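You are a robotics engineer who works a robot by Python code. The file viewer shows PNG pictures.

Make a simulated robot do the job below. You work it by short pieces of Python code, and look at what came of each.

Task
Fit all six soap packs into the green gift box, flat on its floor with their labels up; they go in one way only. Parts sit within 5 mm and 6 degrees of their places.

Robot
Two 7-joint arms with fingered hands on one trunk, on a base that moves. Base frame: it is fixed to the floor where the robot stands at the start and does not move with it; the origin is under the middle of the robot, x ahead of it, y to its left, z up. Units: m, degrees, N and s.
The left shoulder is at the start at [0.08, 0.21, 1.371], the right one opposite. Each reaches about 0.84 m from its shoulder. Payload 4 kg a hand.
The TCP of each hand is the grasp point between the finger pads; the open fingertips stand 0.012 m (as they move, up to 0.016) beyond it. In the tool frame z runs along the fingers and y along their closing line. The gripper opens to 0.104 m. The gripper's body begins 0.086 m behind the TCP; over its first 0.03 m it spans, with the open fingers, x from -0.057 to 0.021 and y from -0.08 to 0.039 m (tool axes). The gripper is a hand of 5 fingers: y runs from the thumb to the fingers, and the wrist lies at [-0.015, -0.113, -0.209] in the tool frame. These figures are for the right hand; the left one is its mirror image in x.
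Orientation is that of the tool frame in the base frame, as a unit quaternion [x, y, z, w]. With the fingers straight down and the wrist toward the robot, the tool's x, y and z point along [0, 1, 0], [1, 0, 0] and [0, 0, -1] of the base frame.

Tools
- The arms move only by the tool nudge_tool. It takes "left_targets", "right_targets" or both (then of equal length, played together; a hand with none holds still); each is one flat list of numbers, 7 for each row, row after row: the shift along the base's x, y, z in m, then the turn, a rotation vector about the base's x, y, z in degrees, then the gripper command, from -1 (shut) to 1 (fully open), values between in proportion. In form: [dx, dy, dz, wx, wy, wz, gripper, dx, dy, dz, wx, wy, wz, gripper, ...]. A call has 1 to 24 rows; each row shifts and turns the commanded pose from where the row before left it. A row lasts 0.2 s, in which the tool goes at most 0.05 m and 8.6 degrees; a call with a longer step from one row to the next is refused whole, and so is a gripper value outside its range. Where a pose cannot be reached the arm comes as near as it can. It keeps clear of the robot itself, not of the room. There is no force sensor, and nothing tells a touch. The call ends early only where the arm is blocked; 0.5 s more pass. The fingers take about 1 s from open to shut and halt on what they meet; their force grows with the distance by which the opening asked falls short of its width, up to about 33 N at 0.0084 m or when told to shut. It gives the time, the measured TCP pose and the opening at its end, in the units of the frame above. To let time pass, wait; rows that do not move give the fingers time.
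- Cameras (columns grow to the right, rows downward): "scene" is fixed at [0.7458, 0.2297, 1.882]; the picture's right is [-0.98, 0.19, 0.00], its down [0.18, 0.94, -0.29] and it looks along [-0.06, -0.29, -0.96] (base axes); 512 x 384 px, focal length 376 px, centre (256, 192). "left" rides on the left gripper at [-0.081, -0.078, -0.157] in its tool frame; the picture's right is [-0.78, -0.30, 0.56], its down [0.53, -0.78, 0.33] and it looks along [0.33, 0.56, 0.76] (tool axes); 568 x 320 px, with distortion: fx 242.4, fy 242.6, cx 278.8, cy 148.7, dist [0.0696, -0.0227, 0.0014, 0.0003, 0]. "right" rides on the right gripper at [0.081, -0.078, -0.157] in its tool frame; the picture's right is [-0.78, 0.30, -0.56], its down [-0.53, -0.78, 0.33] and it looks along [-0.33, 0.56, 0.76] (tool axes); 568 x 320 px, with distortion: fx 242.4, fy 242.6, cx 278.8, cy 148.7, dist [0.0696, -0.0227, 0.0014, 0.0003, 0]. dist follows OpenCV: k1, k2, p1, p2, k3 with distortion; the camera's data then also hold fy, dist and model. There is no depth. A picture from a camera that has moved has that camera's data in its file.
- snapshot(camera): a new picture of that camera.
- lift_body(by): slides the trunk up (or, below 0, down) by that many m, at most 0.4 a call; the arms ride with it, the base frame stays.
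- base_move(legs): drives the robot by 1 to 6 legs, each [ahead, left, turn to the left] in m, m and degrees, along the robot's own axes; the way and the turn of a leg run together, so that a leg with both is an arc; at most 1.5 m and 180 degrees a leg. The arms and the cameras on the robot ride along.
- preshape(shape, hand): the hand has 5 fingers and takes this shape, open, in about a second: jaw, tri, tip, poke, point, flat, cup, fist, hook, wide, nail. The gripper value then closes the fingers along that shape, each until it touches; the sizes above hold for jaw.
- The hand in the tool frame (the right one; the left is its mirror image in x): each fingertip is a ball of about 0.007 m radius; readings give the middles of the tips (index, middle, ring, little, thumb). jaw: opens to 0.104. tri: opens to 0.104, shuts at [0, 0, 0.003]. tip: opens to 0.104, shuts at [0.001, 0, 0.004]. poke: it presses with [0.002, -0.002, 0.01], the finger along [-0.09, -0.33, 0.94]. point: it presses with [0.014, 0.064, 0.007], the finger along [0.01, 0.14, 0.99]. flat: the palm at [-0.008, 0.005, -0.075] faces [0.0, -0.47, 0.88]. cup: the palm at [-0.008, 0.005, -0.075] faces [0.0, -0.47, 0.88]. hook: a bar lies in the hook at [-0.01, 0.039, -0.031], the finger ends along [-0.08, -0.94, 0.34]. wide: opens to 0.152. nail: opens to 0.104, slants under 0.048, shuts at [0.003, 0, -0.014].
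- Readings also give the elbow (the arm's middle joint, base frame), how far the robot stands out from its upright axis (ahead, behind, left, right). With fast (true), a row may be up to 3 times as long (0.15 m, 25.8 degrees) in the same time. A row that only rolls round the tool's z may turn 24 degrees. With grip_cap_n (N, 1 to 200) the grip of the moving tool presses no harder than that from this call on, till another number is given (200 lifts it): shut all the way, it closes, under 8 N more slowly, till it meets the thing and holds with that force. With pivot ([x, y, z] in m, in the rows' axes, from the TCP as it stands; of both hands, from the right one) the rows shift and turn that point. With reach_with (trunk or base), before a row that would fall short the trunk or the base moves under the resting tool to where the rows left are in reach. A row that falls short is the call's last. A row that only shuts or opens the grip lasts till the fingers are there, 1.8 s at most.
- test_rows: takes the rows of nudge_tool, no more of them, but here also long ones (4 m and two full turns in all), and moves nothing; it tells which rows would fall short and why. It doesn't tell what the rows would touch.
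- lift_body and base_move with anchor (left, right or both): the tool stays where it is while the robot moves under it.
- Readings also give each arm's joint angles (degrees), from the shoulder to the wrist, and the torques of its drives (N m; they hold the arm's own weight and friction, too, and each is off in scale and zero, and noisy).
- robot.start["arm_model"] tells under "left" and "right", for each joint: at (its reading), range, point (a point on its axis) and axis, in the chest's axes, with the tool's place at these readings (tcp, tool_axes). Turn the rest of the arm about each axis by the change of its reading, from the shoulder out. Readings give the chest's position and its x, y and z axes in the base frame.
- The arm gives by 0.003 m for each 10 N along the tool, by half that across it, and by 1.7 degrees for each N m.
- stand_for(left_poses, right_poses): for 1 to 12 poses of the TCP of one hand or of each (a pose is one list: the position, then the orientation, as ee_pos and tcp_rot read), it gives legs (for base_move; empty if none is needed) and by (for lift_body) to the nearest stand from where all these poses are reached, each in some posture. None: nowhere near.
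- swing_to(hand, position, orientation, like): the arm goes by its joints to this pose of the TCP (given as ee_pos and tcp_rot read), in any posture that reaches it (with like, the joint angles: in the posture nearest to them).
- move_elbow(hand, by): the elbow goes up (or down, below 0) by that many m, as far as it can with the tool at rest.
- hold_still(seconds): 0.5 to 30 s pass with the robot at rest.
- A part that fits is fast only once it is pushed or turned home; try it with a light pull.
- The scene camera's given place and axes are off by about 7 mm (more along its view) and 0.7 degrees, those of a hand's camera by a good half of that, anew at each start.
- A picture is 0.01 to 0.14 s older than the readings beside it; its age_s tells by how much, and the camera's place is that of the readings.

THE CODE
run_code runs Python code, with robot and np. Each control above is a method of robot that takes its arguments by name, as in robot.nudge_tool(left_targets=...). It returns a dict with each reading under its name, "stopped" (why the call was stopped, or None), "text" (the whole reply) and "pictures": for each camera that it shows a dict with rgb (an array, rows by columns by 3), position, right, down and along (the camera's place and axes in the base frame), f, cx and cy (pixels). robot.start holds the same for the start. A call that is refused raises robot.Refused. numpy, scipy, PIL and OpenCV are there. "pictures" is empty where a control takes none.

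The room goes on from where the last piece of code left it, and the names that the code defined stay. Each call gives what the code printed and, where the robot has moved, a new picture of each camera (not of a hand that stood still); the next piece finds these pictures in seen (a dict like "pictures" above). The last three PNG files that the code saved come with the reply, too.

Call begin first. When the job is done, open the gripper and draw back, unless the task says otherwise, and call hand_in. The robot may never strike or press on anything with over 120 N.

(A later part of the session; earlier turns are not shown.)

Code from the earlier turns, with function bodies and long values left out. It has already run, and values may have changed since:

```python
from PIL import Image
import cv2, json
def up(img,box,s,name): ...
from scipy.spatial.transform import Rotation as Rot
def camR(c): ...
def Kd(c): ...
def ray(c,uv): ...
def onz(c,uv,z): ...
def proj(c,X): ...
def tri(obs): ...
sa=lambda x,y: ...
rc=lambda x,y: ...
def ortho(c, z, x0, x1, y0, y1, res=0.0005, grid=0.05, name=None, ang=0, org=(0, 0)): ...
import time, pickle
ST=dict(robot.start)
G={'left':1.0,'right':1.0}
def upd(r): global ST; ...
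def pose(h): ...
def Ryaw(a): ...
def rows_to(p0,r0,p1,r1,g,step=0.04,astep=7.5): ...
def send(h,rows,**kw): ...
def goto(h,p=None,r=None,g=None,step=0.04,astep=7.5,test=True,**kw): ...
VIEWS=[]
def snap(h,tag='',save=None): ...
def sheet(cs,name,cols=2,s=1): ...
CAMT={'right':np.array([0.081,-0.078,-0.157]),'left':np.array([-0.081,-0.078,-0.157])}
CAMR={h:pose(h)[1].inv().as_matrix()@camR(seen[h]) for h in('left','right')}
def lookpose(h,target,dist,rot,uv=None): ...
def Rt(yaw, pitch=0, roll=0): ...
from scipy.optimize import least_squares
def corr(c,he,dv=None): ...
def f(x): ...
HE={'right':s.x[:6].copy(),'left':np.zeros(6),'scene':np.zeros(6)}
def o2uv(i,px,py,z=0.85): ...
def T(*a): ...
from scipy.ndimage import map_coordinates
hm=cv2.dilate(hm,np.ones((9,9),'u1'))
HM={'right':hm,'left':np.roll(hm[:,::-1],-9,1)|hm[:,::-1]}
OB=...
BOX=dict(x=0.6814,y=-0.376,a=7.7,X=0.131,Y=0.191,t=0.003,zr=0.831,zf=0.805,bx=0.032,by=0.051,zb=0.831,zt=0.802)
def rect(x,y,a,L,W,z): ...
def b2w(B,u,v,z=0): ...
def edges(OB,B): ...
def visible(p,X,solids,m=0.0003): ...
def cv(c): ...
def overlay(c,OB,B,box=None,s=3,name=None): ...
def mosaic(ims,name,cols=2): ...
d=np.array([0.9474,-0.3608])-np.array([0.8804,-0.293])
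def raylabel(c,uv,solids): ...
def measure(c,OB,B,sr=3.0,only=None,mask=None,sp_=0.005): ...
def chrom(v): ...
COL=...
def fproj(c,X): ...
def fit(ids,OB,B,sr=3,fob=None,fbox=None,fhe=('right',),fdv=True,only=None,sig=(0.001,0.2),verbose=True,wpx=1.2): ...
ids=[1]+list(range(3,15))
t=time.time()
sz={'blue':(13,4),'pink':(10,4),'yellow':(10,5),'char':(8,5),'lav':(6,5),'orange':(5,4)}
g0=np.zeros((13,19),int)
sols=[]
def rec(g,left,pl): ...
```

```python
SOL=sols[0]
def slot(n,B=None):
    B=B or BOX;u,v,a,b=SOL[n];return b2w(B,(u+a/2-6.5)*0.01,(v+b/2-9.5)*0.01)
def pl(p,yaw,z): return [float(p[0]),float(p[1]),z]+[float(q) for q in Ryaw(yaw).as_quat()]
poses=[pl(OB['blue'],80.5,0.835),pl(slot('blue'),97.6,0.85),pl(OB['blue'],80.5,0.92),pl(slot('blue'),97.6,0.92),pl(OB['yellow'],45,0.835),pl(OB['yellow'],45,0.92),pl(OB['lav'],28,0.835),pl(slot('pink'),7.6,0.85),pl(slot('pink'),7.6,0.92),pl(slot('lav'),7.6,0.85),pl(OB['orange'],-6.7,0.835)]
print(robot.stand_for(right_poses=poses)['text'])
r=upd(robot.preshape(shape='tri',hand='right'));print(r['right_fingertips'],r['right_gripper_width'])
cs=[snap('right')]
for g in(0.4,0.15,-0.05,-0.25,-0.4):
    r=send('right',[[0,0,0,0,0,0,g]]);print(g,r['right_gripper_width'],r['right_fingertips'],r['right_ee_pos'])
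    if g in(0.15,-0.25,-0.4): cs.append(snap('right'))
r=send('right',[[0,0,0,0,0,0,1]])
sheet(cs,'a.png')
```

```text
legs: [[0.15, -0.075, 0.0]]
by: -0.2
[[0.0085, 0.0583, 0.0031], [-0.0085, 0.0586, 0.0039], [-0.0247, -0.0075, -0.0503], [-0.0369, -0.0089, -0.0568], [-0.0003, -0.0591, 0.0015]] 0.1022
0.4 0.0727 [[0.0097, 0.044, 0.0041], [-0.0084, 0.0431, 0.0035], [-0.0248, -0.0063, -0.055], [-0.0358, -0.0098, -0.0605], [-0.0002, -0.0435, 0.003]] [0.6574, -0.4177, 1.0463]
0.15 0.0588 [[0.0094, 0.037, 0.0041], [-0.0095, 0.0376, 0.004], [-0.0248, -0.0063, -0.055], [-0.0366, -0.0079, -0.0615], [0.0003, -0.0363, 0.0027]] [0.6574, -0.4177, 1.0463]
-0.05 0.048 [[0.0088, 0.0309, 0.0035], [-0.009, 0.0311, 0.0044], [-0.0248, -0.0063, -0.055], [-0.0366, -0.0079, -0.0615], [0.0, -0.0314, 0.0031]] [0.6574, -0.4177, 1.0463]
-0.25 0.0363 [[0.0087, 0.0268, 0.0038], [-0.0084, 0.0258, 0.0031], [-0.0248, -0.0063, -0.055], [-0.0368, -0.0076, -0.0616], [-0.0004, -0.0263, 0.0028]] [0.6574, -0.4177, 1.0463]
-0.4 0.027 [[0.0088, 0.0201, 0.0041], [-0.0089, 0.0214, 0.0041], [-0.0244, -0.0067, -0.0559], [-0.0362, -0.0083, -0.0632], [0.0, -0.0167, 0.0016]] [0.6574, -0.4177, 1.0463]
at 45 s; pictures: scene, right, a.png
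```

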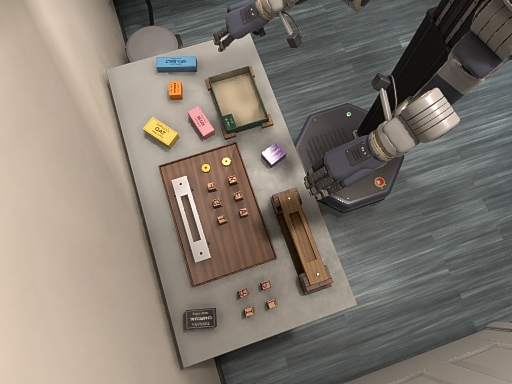

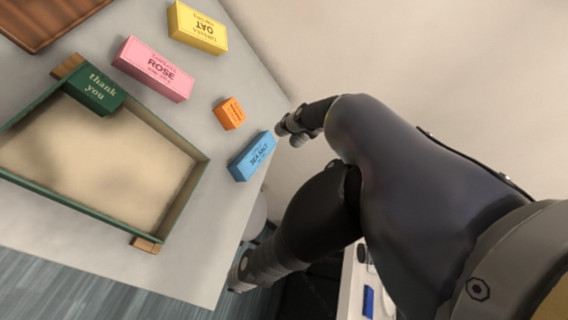

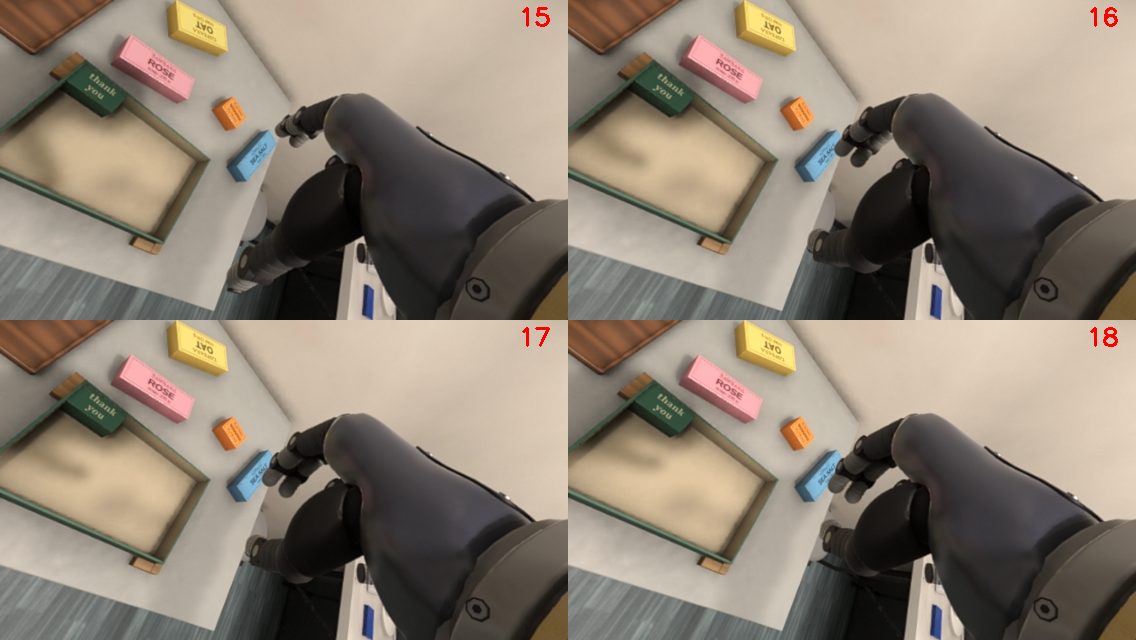

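```python
print(np.array([np.r_[VIEWS[i]['dv'][:3]*1e3,np.degrees(VIEWS[i]['dv'][3:])] for i in ids]).round(2))
# scene calibration
ch=OB.pop('char')
HE['scene']=np.array([0,0,0,-0.0165,0.004,0.]) 
c=VIEWS[0]
pts=[(b2w(BOX,-0.0687,0.0986,0.8386),sa(893,535)),(b2w(BOX,-0.0687,-0.0986,0.8386),sa(775,215)),(b2w(BOX,0.0687,-0.0986,0.8386),sa(530,285)),(rect(*OB['blue'])[3],sa(217,162)),(rect(*OB['yellow'])[2],sa(352,625)),(rect(*OB['lav'])[0],sa(850,742))]
for X,u in pts: print(proj(cv(c),X),u)
CMD={}
def sync(h): CMD[h]=list(pose(h)); OFF[h]=[]
OFF={}
sync('left');sync('right')
def mv(h,p=None,r=None,g=None,step=0.04,astep=7.5,test=True,quiet=False,**kw):
    p0,r0=CMD[h]
    p=p0 if p is None else np.array(p,float); r=r0 if r is None else r
    if g is not None: G[h]=g
    rows=rows_to(p0,r0,p,r,G[h],step,astep)
    if test and (np.linalg.norm(p-p0)>0.01 or (r*r0.inv()).magnitude()>0.05):
        t=robot.test_rows(**{h+'_targets':[float(x) for row in rows_to(p0,r0,p,r,G[h],0.08,15) for x in row]})
        if 'every row is in reach' not in t['text']:
            print(t['text']); raise RuntimeError('not in reach')
    res=send(h,rows,**kw); CMD[h]=[p.copy(),r]
    p1,r1=pose(h); e=np.r_[(p1-p)*1000,(r1*r.inv()).as_rotvec(degrees=True)]; OFF[h].append(e)
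    if not quiet: print(h,p1,'err',np.round(e,1),'w',ST[h+'_gripper_width'],'tq',ST[h+'_joint torques'])
    if res.get('stopped'): sync(h); raise RuntimeError('stopped')
    return res
def rel(h,d=(0,0,0),yaw=0,w=None,**kw):
    p,r=CMD[h]; Q=Rot.from_rotvec(w if w is not None else [0,0,yaw],degrees=True)
    return mv(h,p+np.array(d,float),Q*r,**kw)
mv('left',[0.52,0.10,1.15])
mv('right',[0.68,-0.56,0.95],Ryaw(7.6),g=-0.4)
mv('right',[0.68,-0.56,0.83],step=0.025)
for k in range(8): rel('right',[0,0,-0.0015])
print(ST['right_elbow'],ST['right_joint angles'])
```

```text
[[ 0.54 -0.08  0.41  0.03  0.06 -0.01]
 [-0.58 -0.06  0.11 -0.    0.01  0.07]
 [-0.33 -0.06 -0.26 -0.03  0.04 -0.  ]
 [ 0.41  0.49 -0.06 -0.02 -0.12 -0.04]
 [-0.21 -0.01 -0.06  0.05  0.02  0.02]
 [-0.12 -0.09  0.96 -0.04 -0.09 -0.04]
 [ 0.    0.01 -0.4  -0.02 -0.02  0.01]
 [ 0.21 -0.1  -0.32 -0.01  0.02  0.05]
 [-0.23  0.35 -0.39  0.    0.04  0.03]
 [ 0.24 -0.16 -0.26  0.12  0.02 -0.02]
 [ 0.29 -0.3  -0.43  0.    0.08 -0.1 ]
 [-0.47  0.1   0.38  0.02  0.1  -0.02]
 [ 0.25 -0.1   0.33 -0.08  0.04 -0.01]]
[[268.8114 118.4135]] (268.33333333333337, 118.66666666666667)
[[248.478   65.4114]] (248.66666666666666, 65.33333333333334)
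[[207.271   77.4094]] (207.83333333333331, 77.0)
[[155.1528  56.8508]] (155.66666666666666, 56.5)
[[177.1006 133.6862]] (178.16666666666666, 133.66666666666669)
[[271.1839 165.5344]] (261.16666666666663, 153.16666666666669)
left [0.5199 0.0996 1.1492] err [-0.1 -0.4 -0.8  0.  -0.   0.2] w 0.1038 tq [-1.44, 8.97, -0.56, 3.59, 0.36, 0.5, 0.14]
right [ 0.6779 -0.5607  0.9518] err [-2.1 -0.7  1.8 -0.1 -0.2  0.4] w 0.027 tq [-0.52, 4.69, -0.71, 6.14, 0.16, 0.84, 0.05]
right [ 0.6801 -0.5594  0.8307] err [ 0.1  0.6  0.7 -0.1 -0.2  0.4] w 0.0314 tq [-0.19, 4.61, -0.43, 6.26, 0.28, 0.81, 0.02]
right [ 0.6783 -0.5603  0.83  ] err [-1.7 -0.3  1.5 -0.1 -0.2  0.4] w 0.0314 tq [-0.2, 4.61, -0.41, 6.02, 0.29, 0.79, -0.01]
right [ 0.6788 -0.5602  0.8293] err [-1.2 -0.2  2.3 -0.1 -0.2  0.4] w 0.0314 tq [0.13, 4.57, -0.2, 6.02, 0.32, 0.81, -0.02]
right [ 0.6795 -0.5606  0.8262] err [-0.5 -0.6  0.7 -0.1 -0.2  0.4] w 0.0314 tq [0.08, 5.24, -0.21, 6.09, 0.3, 0.8, -0.02]
right [ 0.6784 -0.5593  0.8249] err [-1.6  0.7  0.9 -0.1 -0.2  0.4] w 0.0314 tq [0.37, 4.33, -0.05, 6.29, 0.32, 0.78, -0.03]
right [ 0.6802 -0.5624  0.824 ] err [ 0.2 -2.4  1.5 -0.1 -0.2  0.4] w 0.0314 tq [0.12, 5.23, -0.18, 5.99, 0.24, 0.7, -0.01]
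right [ 0.6797 -0.5617  0.8229] err [-0.3 -1.7  1.9 -0.1 -0.2  0.4] w 0.0314 tq [0.07, 5.31, -0.29, 5.96, 0.29, 0.78, -0.02]
right [ 0.6783 -0.5601  0.8196] err [-1.7 -0.1  0.1 -0.1 -0.2  0.4] w 0.0314 tq [0.37, 4.37, -0.04, 6.37, 0.33, 0.71, -0.03]
right [ 0.6792 -0.5616  0.8194] err [-0.8 -1.6  1.4 -0.1 -0.2  0.4] w 0.0314 tq [0.08, 5.17, -0.26, 6.02, 0.3, 0.79, -0.03]
[0.273, -0.5297, 1.0699] [-7.7, -0.1, 27.5, 78.3, 17.3, -43.9, -28.7]
at 56 s; pictures: scene, right, left
```

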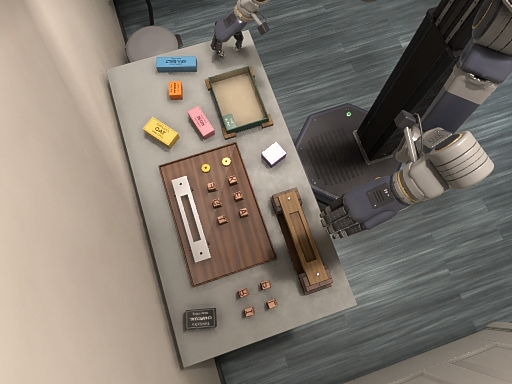

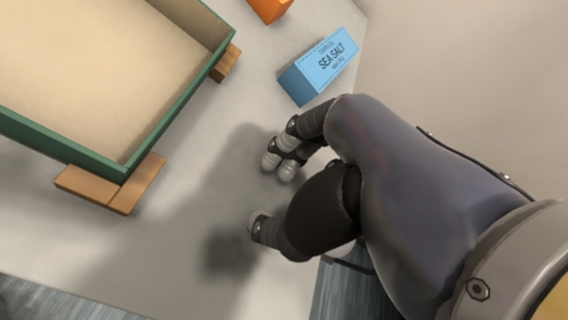

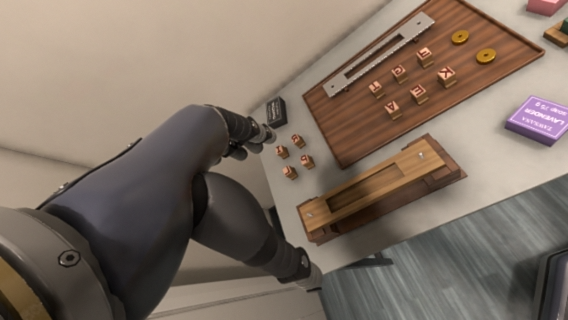

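```python
def tcp_from_cam(c,h):
    R=camR(c)@CAMR[h].T; return np.array(c['position'])-R@CAMT[h],Rot.from_matrix(R)
# refine nominal camera mount from all views
for h in('right',):
    vs=[v for v in VIEWS if v['cam']==h]
    CAMR[h]=Rot.from_matrix([v['tcp'][1].inv().as_matrix()@camR(v) for v in vs[:14]]).mean().as_matrix()
    t=np.array([v['tcp'][1].inv().apply(v['position']-v['tcp'][0]) for v in vs[:14]]);print(t.mean(0),t.std(0))
print(CAMR['right'],CAMR['left']);print(CMD['right'][0])
tq0=None
for k in range(7):
    r=rel('right',[0,0,-0.001],quiet=True)
    c=r['pictures'].get('right') or robot.snapshot(camera='right')['pictures']['right']
    print(CMD['right'][0][2].round(4),ST['right_ee_pos'],tcp_from_cam(c,'right')[0],ST['right_joint torques'],np.array(ST['right_fingertips'])[[0,1,4],2])
    if ST['right_joint torques'][3]<4.8: break
```

```text
[ 0.081  -0.0785 -0.1571] [0.0011 0.0009 0.0008]
[[-0.7758 -0.5352 -0.3341]
 [ 0.2962 -0.7765  0.5561]
 [-0.5571  0.3325  0.761 ]] [[-0.7745  0.5364  0.3353]
 [-0.2976 -0.7767  0.5552]
 [ 0.5582  0.3302  0.7611]]
[ 0.68  -0.56   0.818]
0.817 [0.6786, -0.5607, 0.8181] [ 0.6778 -0.5608  0.8205] [-0.35, 4.4, -0.49, 5.91, 0.2, 0.82, 0.06] [0.0033 0.005  0.0029]
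0.816 [0.6783, -0.5608, 0.8171] [ 0.6786 -0.5602  0.8171] [0.01, 5.27, -0.31, 6.12, 0.31, 0.79, -0.01] [0.0033 0.005  0.0029]
0.815 [0.6782, -0.5611, 0.8169] [ 0.6784 -0.5605  0.8169] [0.15, 4.5, -0.22, 5.9, 0.32, 0.79, -0.04] [0.0033 0.005  0.0029]
0.814 [0.6775, -0.561, 0.8154] [ 0.6774 -0.5597  0.8152] [-0.1, 5.14, -0.43, 6.01, 0.3, 0.78, -0.02] [0.0033 0.005  0.0029]
0.813 [0.6796, -0.5618, 0.8151] [ 0.6779 -0.5613  0.8141] [-0.38, 4.38, -0.53, 5.89, 0.19, 0.8, 0.05] [0.0033 0.005  0.0029]
0.812 [0.6785, -0.5599, 0.8127] [ 0.6788 -0.5611  0.8135] [-0.01, 4.87, -0.34, 6.0, 0.31, 0.77, -0.02] [0.0033 0.005  0.0029]
0.811 [0.6789, -0.5605, 0.8115] [ 0.6795 -0.561   0.8123] [0.38, 4.2, -0.01, 5.66, 0.26, 0.77, -0.04] [0.0033 0.005  0.0029]
at 60 s; pictures: scene, right
```

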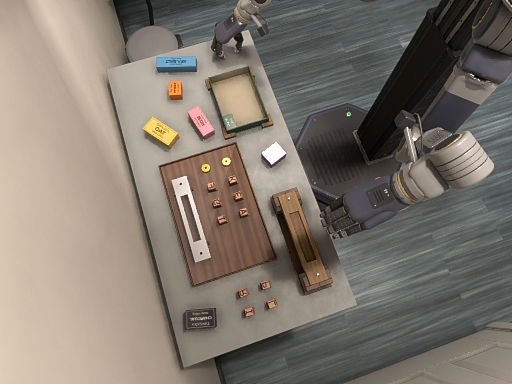

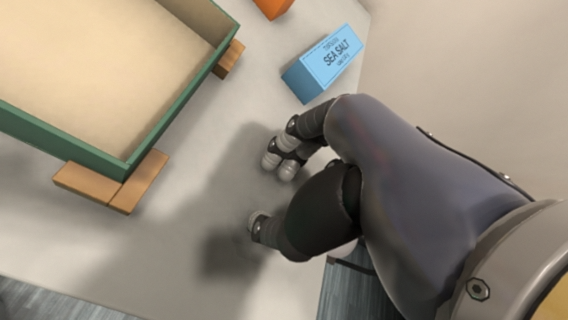

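```python
snap('right','low')
for k in range(3):
    r=rel('right',[0,0,-0.001],quiet=True)
    c=r['pictures'].get('right')
    print(CMD['right'][0][2].round(4),ST['right_ee_pos'],tcp_from_cam(c,'right')[0],ST['right_joint torques'],np.array(ST['right_fingertips'])[[0,1,4],2])
    if ST['right_joint torques'][3]<4.8: break
rel('right',[0,0,0.03],step=0.02); snap('right')
print(np.mean(OFF['right'],0))
mosaic([overlay(VIEWS[i],OB,BOX,(0,0,400,290),2) for i in(-2,-1)],'a.png')
```

```text
Traceback (most recent call last):
  File "code15", line 6, in <module>
    print(CMD['right'][0][2].round(4),ST['right_ee_pos'],tcp_from_cam(c,'right')[0],ST['right_joint torques'],np.array(ST['right_fingertips'])[[0,1,4],2])
                                                         ~~~~~~~~~~~~^^^^^^^^^^^
  File "code14", line 3, in tcp_from_cam
    R=camR(c)@CAMR[h].T; return np.array(c['position'])-R@CAMT[h],Rot.from_matrix(R)
      ~~~~^^^
  File "code2", line 4, in camR
    M=np.array([c['right'],c['down'],c['along']],float).T
                ~^^^^^^^^^
TypeError: 'NoneType' object is not subscriptable
at 60 s; pictures: scene
```

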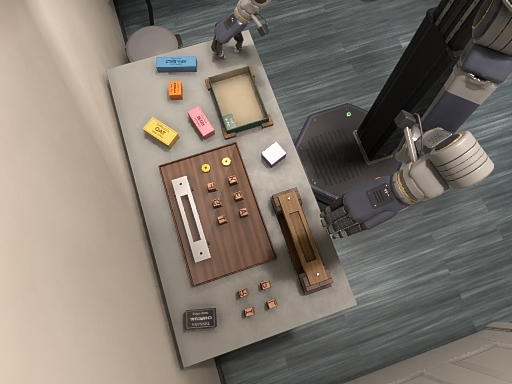

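```python
for k in range(3):
    c=robot.snapshot(camera='right')['pictures']['right']
    print(CMD['right'][0][2].round(4),ST['right_ee_pos'],tcp_from_cam(c,'right')[0],ST['right_joint torques'],np.array(ST['right_fingertips'])[[0,1,4],2])
    if ST['right_joint torques'][3]<4.8 or k==2: break
    r=rel('right',[0,0,-0.001],quiet=True)
rel('right',[0,0,0.03],step=0.02); snap('right')
print(np.mean(OFF['right'],0))
mosaic([overlay(VIEWS[i],OB,BOX,(0,0,400,290),2) for i in(-2,-1)],'a.png')
```

```text
0.81 [0.6789, -0.5606, 0.8114] [ 0.6796 -0.5611  0.8122] [-0.8, 4.3, -0.91, 4.57, 0.13, 0.47, 0.03] [0.0033 0.005  0.0029]
right [ 0.6781 -0.5601  0.8409] err [-1.9 -0.1  0.9 -0.1 -0.2  0.4] w 0.0314 tq [-0.07, 5.31, -0.32, 5.92, 0.29, 0.72, -0.03]
[-1.2105 -0.6737  1.2579 -0.0732 -0.2484  0.4184]
at 61 s; pictures: scene, right, a.png
```

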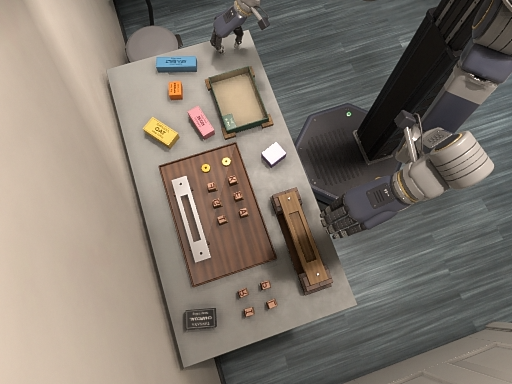

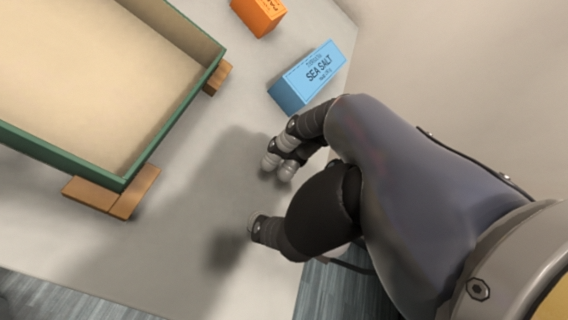

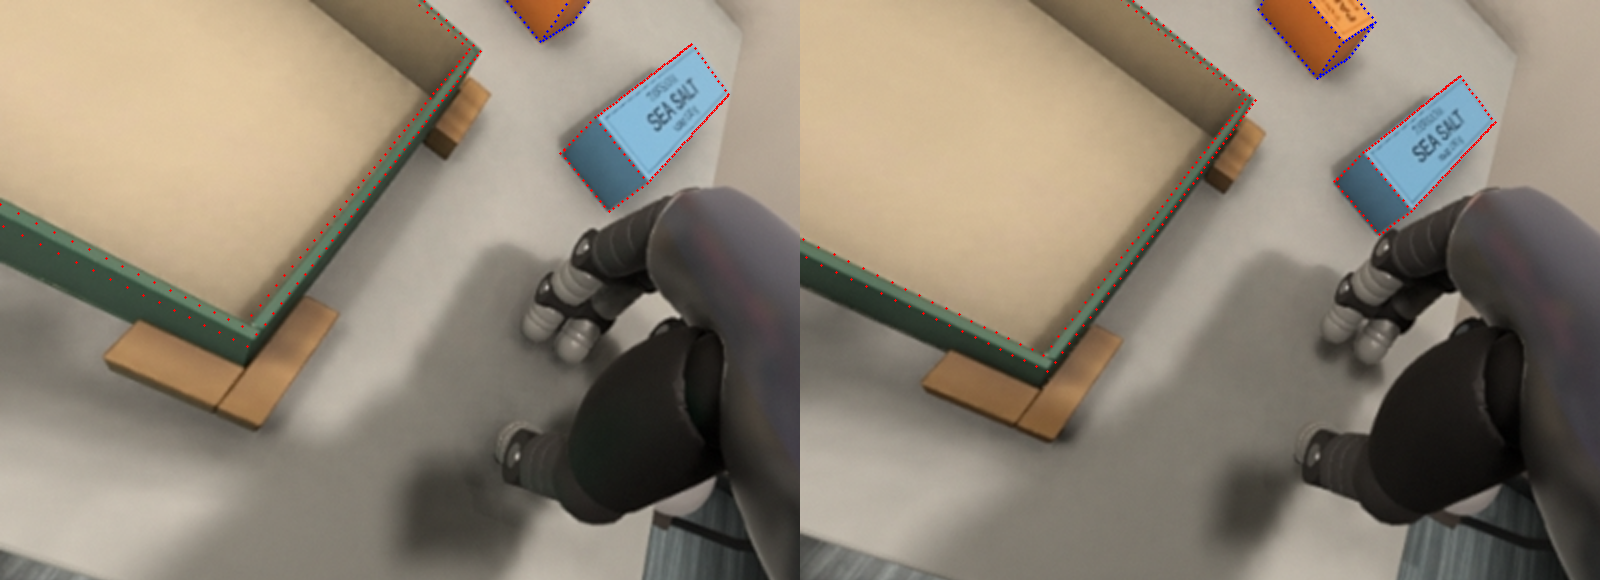

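```python
dz=0.8015-BOX['zt']
for k in('zr','zf','zb','zt'): BOX[k]+=dz
for o in OB.values(): o[5]+=dz
for i in ids: VIEWS[i]['dv'][2]+=dz
for i in(19,20): VIEWS[i]['dv']=np.array([0,0,dz,0,0,0.])
FB=[k for k in BOX if k!='zt']
for sr in(5,3,2): fit(ids+[19,20,0],OB,BOX,sr,fbox=FB,fhe=('right','scene'),sig=(0.0008,0.1),verbose=sr==2)
def tips(c,T):
    p,r=tcp_from_cam(c,c['cam']);return proj(corr(c,HE[c['cam']]),p+r.apply(np.array(T)))
ims=[]
for i,T_ in((20,[[0.0088,0.0228,0.004],[-0.0088,0.0228,0.004],[0,-0.0228,0.003]]),(15,[[0.0088,0.0585,0.0035],[-0.0088,0.0585,0.0035],[0,-0.059,0.002]])):
    im=cv2.resize(VIEWS[i]['rgb'],None,fx=5,fy=5,interpolation=cv2.INTER_CUBIC)
    for u in tips(VIEWS[i],T_): cv2.circle(im,tuple(int((q+.5)*5) for q in u),int(0.007/0.2*242*5),(255,0,0),1)
    ims.append(im[500:1550,1000:1750])
mosaic(ims,'a.png')
```

```text
{1: (387, 0.13), 3: (338, 0.19), 4: (276, 0.11), 5: (313, 0.11), 6: (294, 0.15), 7: (335, 0.13), 8: (241, 0.05), 9: (129, 0.05), 10: (217, 0.19), 11: (286, 0.17), 12: (178, 0.15), 13: (307, 0.11), 14: (424, 0.08), 19: (108, 0.06), 20: (125, 0.05), 0: (246, 0.11)}
orange [ 0.8725 -0.4485 83.3339  0.0484  0.0389  0.8308] [0.7 0.8 0.3 0.2 0.2 0.3]
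pink [  0.8093  -0.3208 -68.5161   0.0986   0.0392   0.8311] [0.7 0.7 0.2 0.2 0.1 0.2]
yellow [  0.9357  -0.3098 -45.043    0.0985   0.0491   0.8308] [0.8 0.8 0.2 0.3 0.3 0.2]
blue [ 0.8562 -0.5449 -9.447   0.1285  0.0388  0.8307] [0.8 0.8 0.1 0.4 0.1 0.3]
lav [ 0.6094 -0.1721 28.3122  0.0587  0.0485  0.8309] [0.7 1.  0.5 0.5 0.5 1.4]
{'x': 0.6818, 'y': -0.3756, 'a': 7.6653, 'X': 0.1305, 'Y': 0.1903, 't': 0.0033, 'zr': 0.8362, 'zf': 0.8039, 'bx': 0.0298, 'by': 0.0495, 'zb': 0.8339, 'zt': 0.8015} [0.5 0.5 0.1 0.3 0.4 0.1 0.3 0.5 0.2 0.2 0.5]
right [4.6377 2.2272 7.0184] [-0.1356 -0.0783  0.1448] [0.8 0.6 0.6 1.5 1.3 1.8]
scene [ 3.0735  6.395  -2.6843] [-0.8452  0.074  -0.0756] [6.  4.4 4.4 4.  5.2 3.3]
at 61 s; pictures: a.png
```

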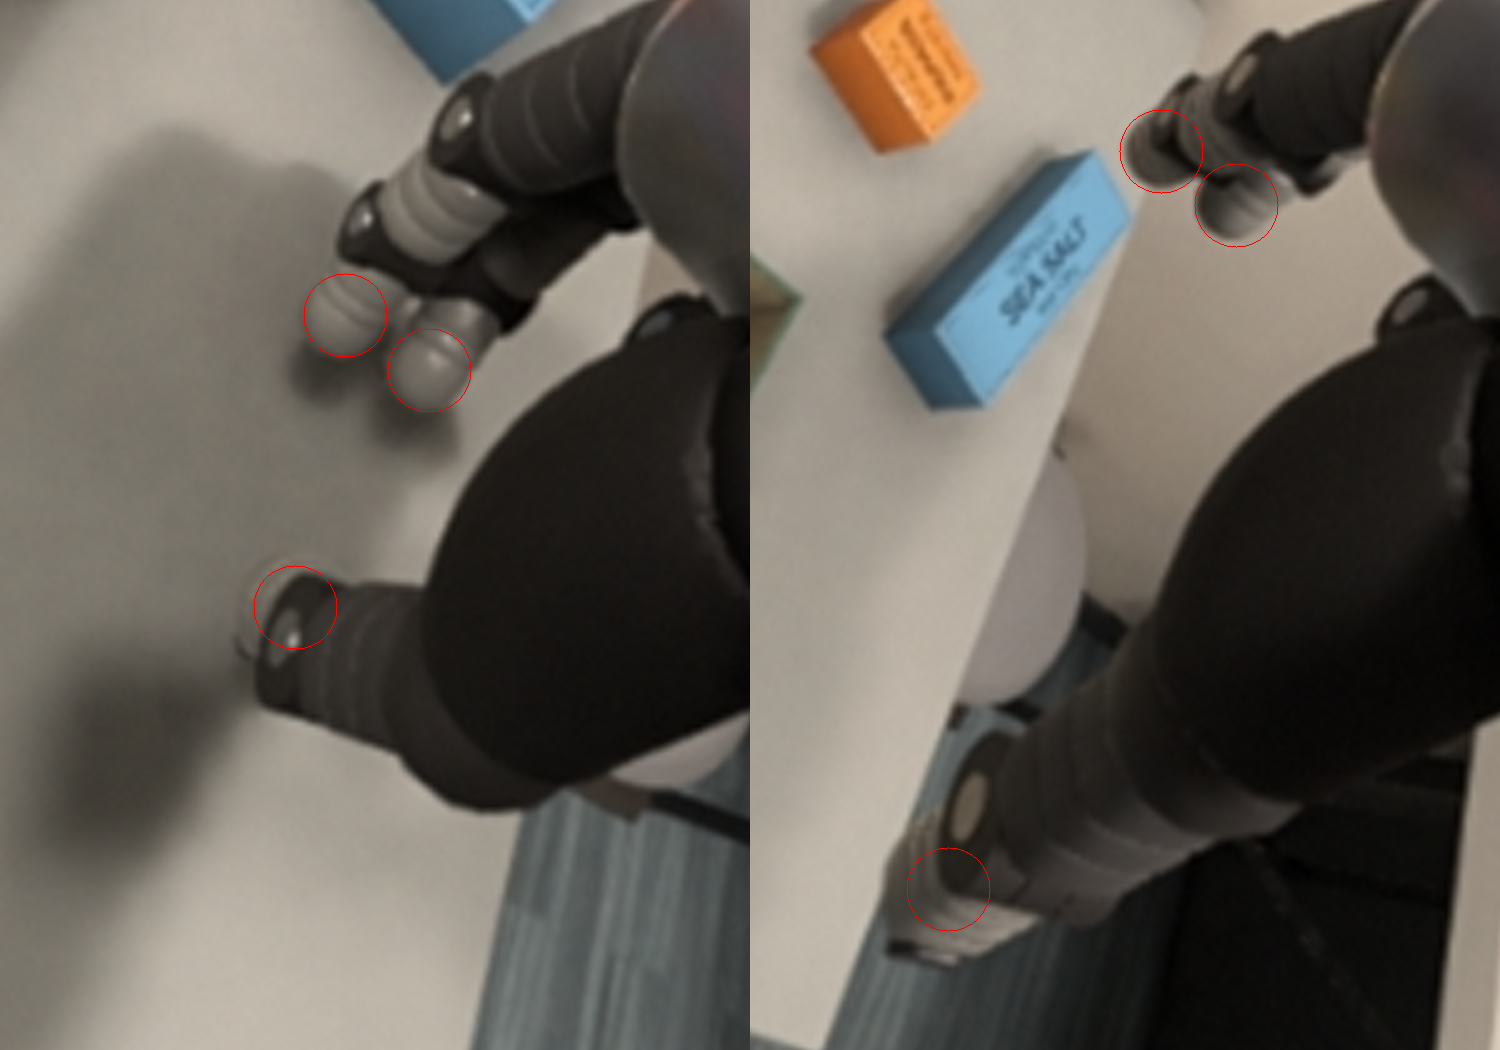

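```python
def rebase(h,n=12):
    e=np.mean(OFF[h][-n:],0);CMD[h]=[CMD[h][0]+e[:3]/1e3,Rot.from_rotvec(e[3:],degrees=True)*CMD[h][1]];OFF[h]=[]
rebase('right')
def gw(w): return w/0.052-1
def handmask(c,T=None,h='right'):
    m=np.zeros((320,568),'u1')
    T=np.array(ST[h+'_fingertips'])[[0,1,4]] if T is None else T
    u=tips(c,T);f=(lambda p:p) if h=='right' else (lambda p:(558-p[0],p[1]))
    cv2.fillPoly(m,[np.array([f(p) for p in[(320,115),(335,92),(375,92),(420,122),(520,178),(545,198),(568,195),(568,320),(385,320),(362,242),(300,268),(282,255),(284,215),(300,180),(325,160)]])],1)
    P_=lambda p:tuple(int(round(q)) for q in p)
    for k,(b1,b2) in enumerate([((305,122),(330,112)),((312,145),(330,135)),((290,245),(320,215))]):
        cv2.line(m,P_(u[k]),P_(f(b1)),1,22 if k<2 else 34);cv2.line(m,P_(f(b1)),P_(f(b2)),1,30)
    cv2.line(m,P_(u[0]+np.array([6 if h=='right' else -6,-18])),P_(f((310,112))),1,24)
    return cv2.dilate(m,np.ones((5,5),'u1'))
def look(h='right',tag=''):
    c=snap(h,tag);c['mask']=handmask(c,h=h);c['cmd']=list(CMD[h]);return c
def truetcp(c):
    p,r=tcp_from_cam(c,c['cam']);dv=c.get('dv',np.zeros(6));Q=Rot.from_rotvec(dv[3:]);piv=c['tcp'][0]
    return piv+Q.apply(p-piv)+dv[:3],Q*r
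def loc(c,fob=None,only=None,srs=(4,2),sig=(0.001,0.15)):
    for sr in srs: fit([c['id']],OB,BOX,sr,fob=fob or {},fbox=[],fhe=(),only=only,sig=sig,verbose=sr==srs[-1])
    p,r=truetcp(c);print('dv',np.r_[c['dv'][:3]*1e3,np.degrees(c['dv'][3:])].round(2),'true-cmd',np.r_[(p-c['cmd'][0])*1e3,(r*c['cmd'][1].inv()).as_rotvec(degrees=True)].round(2))
mv('right',[0.68,-0.56,0.92])
o=OB['lav']
mv('right',[o[0],o[1],0.92],Ryaw(o[2]),g=gw(0.08))
c1=look()
mv('right',[o[0],o[1],0.86],step=0.02)
c2=look()
for sr in(3,2): fit(ids+[c1['id'],c2['id']],OB,BOX,sr,fob={'lav':range(6)},fbox=[],fhe=(),sig=(0.0008,0.1),verbose=sr==2)
loc(c2)
mosaic([overlay(c,OB,BOX,(0,0,400,320),2) for c in(c1,c2)],'a.png')
```

```text
right [ 0.6784 -0.5611  0.9214] err [-1.6 -1.1  1.4 -0.1 -0.1 -0.1] w 0.0314 tq [0.12, 5.2, -0.2, 5.66, 0.18, 0.66, -0.04]
right [ 0.6084 -0.1737  0.922 ] err [-1.  -1.6  2.   0.5  0.4 -0. ] w 0.0799 tq [0.34, 9.18, -0.25, 5.7, -0.3, 0.83, -0.03]
right [ 0.6113 -0.1714  0.8604] err [ 1.9  0.7  0.4  0.3  0.3 -0. ] w 0.0799 tq [0.13, 8.49, -0.47, 6.28, -0.43, 0.74, 0.05]
{1: (385, 0.13), 3: (338, 0.19), 4: (277, 0.11), 5: (313, 0.11), 6: (294, 0.15), 7: (335, 0.13), 8: (241, 0.05), 9: (129, 0.05), 10: (217, 0.2), 11: (285, 0.16), 12: (180, 0.14), 13: (308, 0.11), 14: (424, 0.08), 21: (60, 0.14), 22: (40, 0.1)}
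lav [ 0.6094 -0.1726 28.3616  0.0585  0.0485  0.8319] [0.2 0.3 0.3 0.3 0.3 0.5]
{22: (40, 0.11)}
dv [-0.74  0.36  0.09 -0.02 -0.   -0.01] true-cmd [ 0.36  0.41  1.15  0.25  0.36 -0.14]
at 67 s; pictures: scene, right, a.png
```

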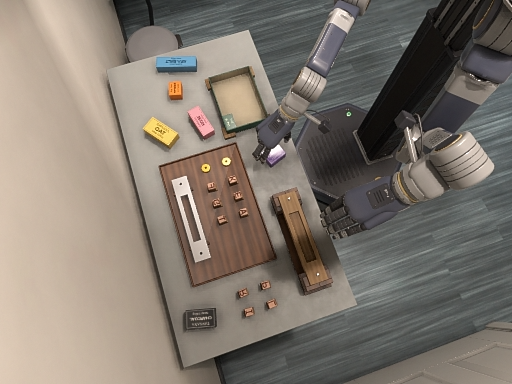

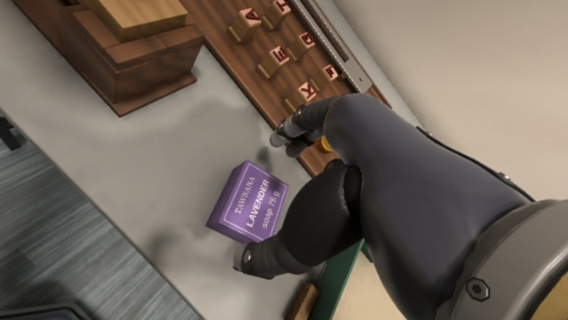

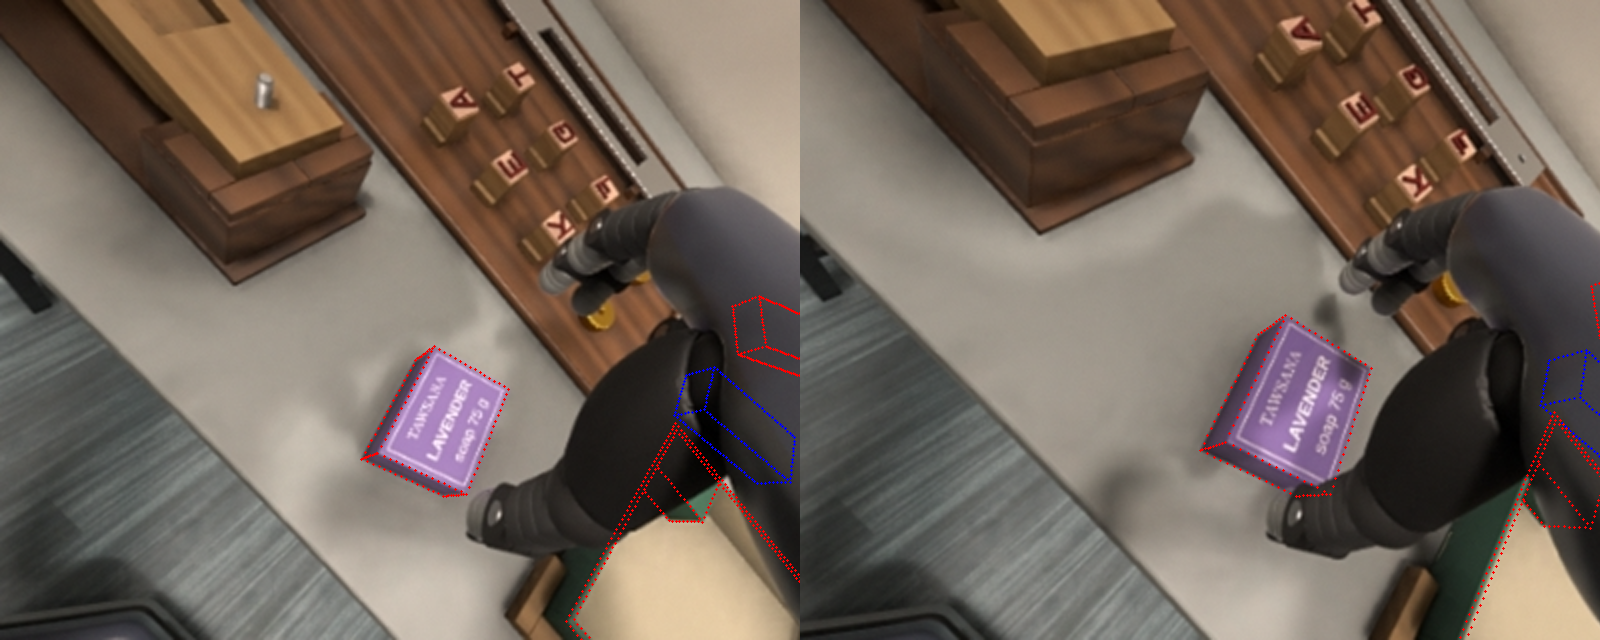

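```python
OB['lav'][5]=0.831
o=OB['lav']
mv('right',[o[0]-0.0003,o[1]-0.0004,0.828],Ryaw(o[2]),step=0.016)
c0=look()
mv('right',g=gw(0.066))
mv('right',g=-1,grip_cap_n=10);print(ST['right_fingertips'])
c1=look()
rel('right',[0,0,0.02],step=0.01)
c2=look();print(ST['right_fingertips'])
mosaic([overlay(c,OB,BOX,(170,110,350,300),4) for c in(c0,c1,c2)],'a.png',3)
```

```text
right [ 0.6083 -0.1732  0.8269] err [-0.8 -0.2 -1.1  0.5  0.4 -0.1] w 0.0799 tq [-0.31, 8.71, -0.5, 6.26, -0.4, 0.63, 0.02]
right [ 0.6082 -0.1732  0.8269] err [-0.9 -0.2 -1.1  0.5  0.4 -0.1] w 0.066 tq [-0.11, 9.19, -0.4, 6.09, -0.38, 0.69, 0.01]
right [ 0.6083 -0.1732  0.8269] err [-0.8 -0.2 -1.1  0.5  0.4 -0.1] w 0.0001 tq [-0.13, 9.12, -0.46, 6.08, -0.36, 0.7, 0.02]
[[0.0093, 0.004, 0.005], [-0.0084, 0.0036, 0.0035], [-0.0244, -0.0067, -0.0559], [-0.0363, -0.0079, -0.0625], [-0.0001, -0.0068, 0.0035]]
right [ 0.6109 -0.1731  0.8481] err [ 1.8 -0.1  0.1  0.5  0.4 -0.1] w 0.0001 tq [-0.35, 9.0, -0.55, 6.31, -0.41, 0.6, 0.02]
[[0.0072, 0.0019, 0.0035], [-0.0091, 0.0018, 0.0024], [-0.0246, -0.0061, -0.0648], [-0.037, -0.0059, -0.0702], [0.0003, -0.0053, 0.0021]]
at 73 s; pictures: scene, right
```

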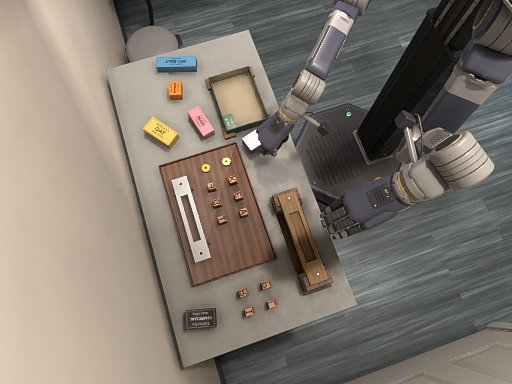

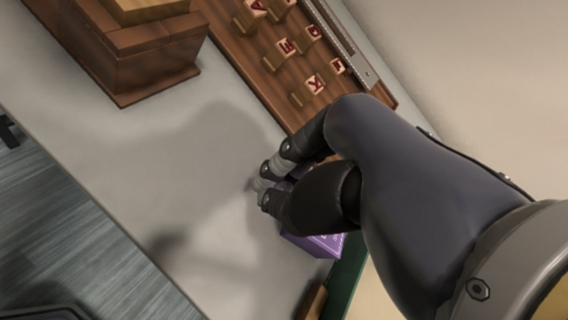

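```python
mosaic([overlay(c,OB,BOX,(170,110,400,320),3) for c in(c0,c1,c2)],'g1.png',3)
up(seen['scene']['rgb'],(210,100,310,190),8,'g2.png')
cl=snap('left');up(cl['rgb'],(368,0,568,220),4,'g3.png')
```

```text
at 73 s; pictures: g2.png, g3.png
```

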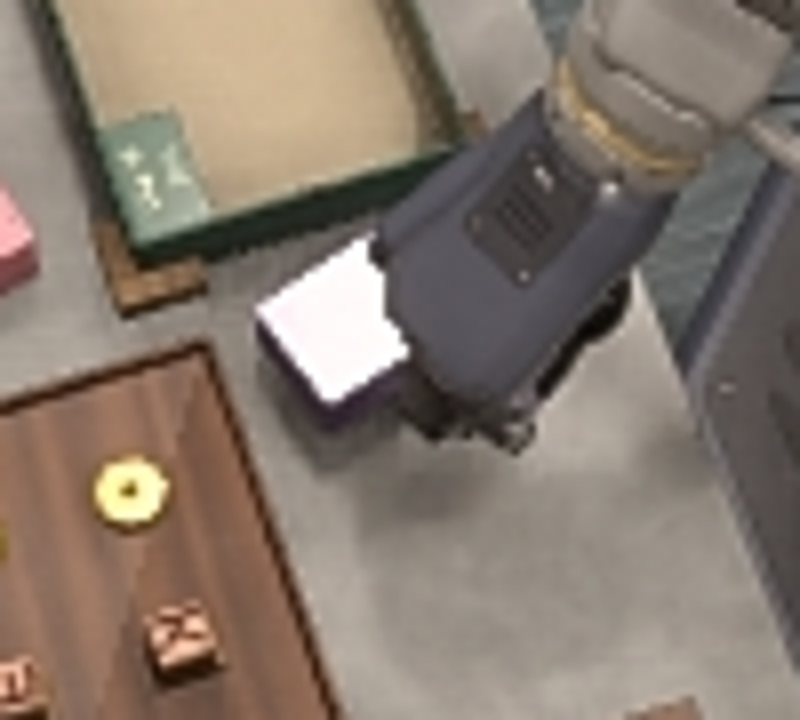

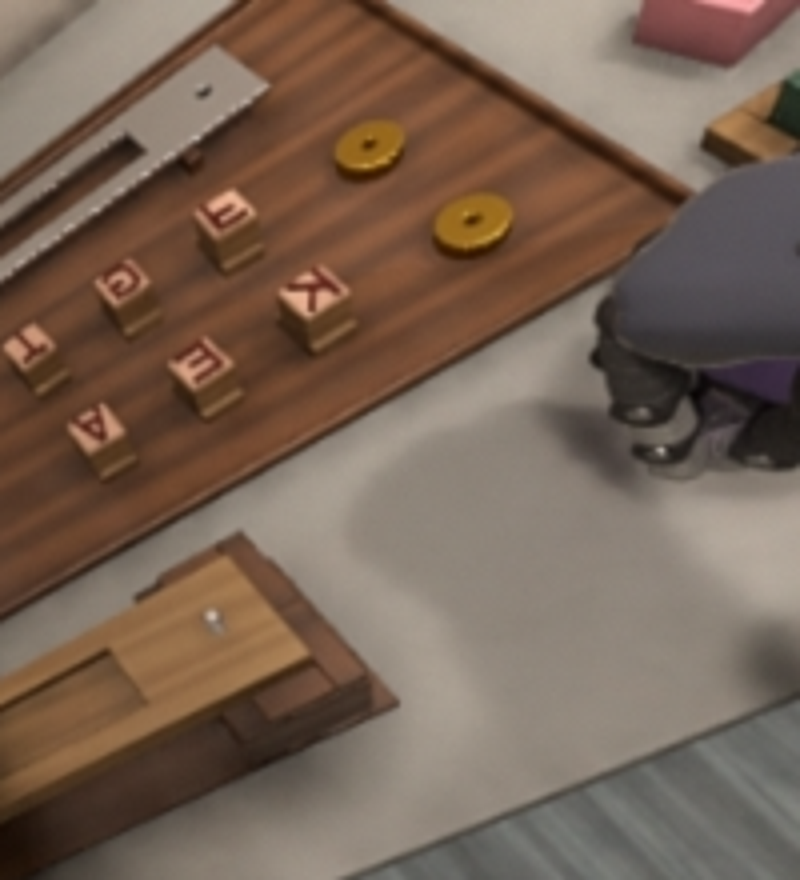

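```python
mosaic([overlay(c,OB,BOX,(170,110,400,320),4) for c in(c0,c1)],'g1.png',2)
print(truetcp(c0))
```

```text
(array([ 0.6084, -0.1714,  0.8286]), Rotation.from_matrix(array([[-0.4732,  0.8809, -0.0071],
                            [ 0.8809,  0.4732,  0.0055],
                            [ 0.0082, -0.0037, -1.    ]])))
at 73 s; pictures: g1.png
```

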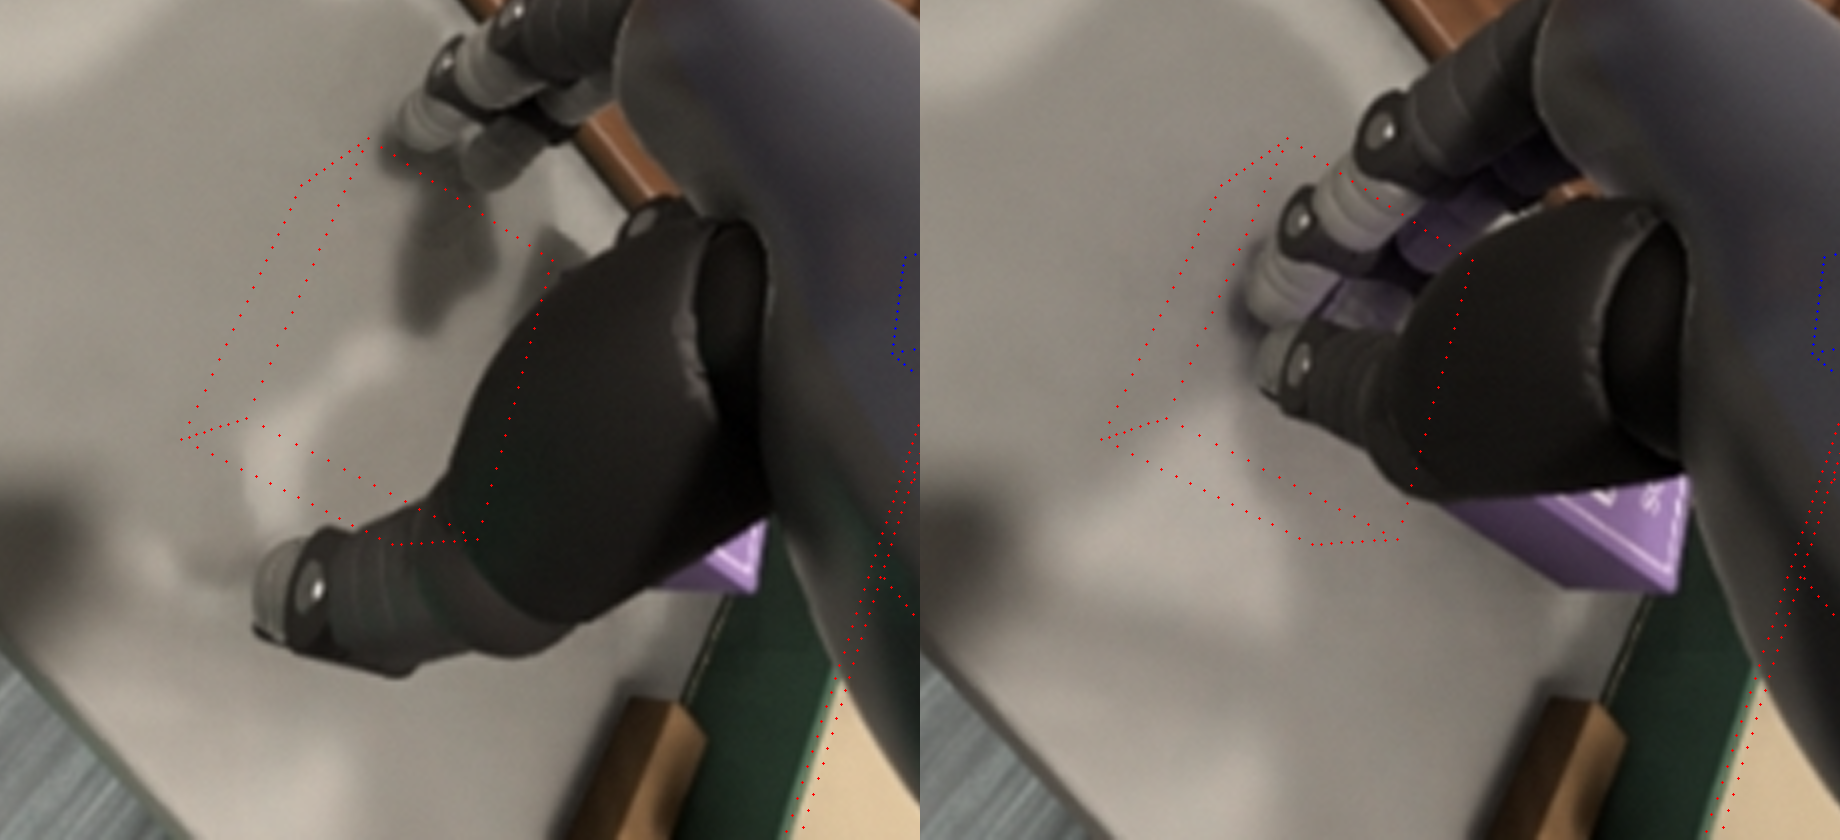

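```python
rel('right',[0,0,0.06],step=0.02)
mv('right',g=gw(0.09))
rot=Rt(28,0);mv('right',[0.68,-0.32,0.96],rot)
c1=look();s1=snap('scene')
mosaic([overlay(c1,OB,BOX,(0,0,330,320),3),overlay(s1,OB,BOX,(130,40,320,200),5)],'g1.png',2)
```

```text
right [ 0.6093 -0.1743  0.9078] err [ 0.2 -1.3 -0.2  0.5  0.4 -0.1] w 0.0001 tq [-0.29, 9.39, -0.48, 5.74, -0.29, 0.62, -0.03]
right [ 0.6093 -0.1742  0.9074] err [ 0.2 -1.2 -0.6  0.5  0.4 -0.1] w 0.0899 tq [-0.12, 8.94, -0.45, 6.09, -0.37, 0.74, 0.0]
right [ 0.6807 -0.3205  0.9592] err [ 0.7 -0.5 -0.8  0.3 -0.  -0.2] w 0.0899 tq [-0.51, 8.13, -0.72, 5.59, -0.1, 0.81, 0.05]
at 77 s; pictures: scene, right, g1.png
```

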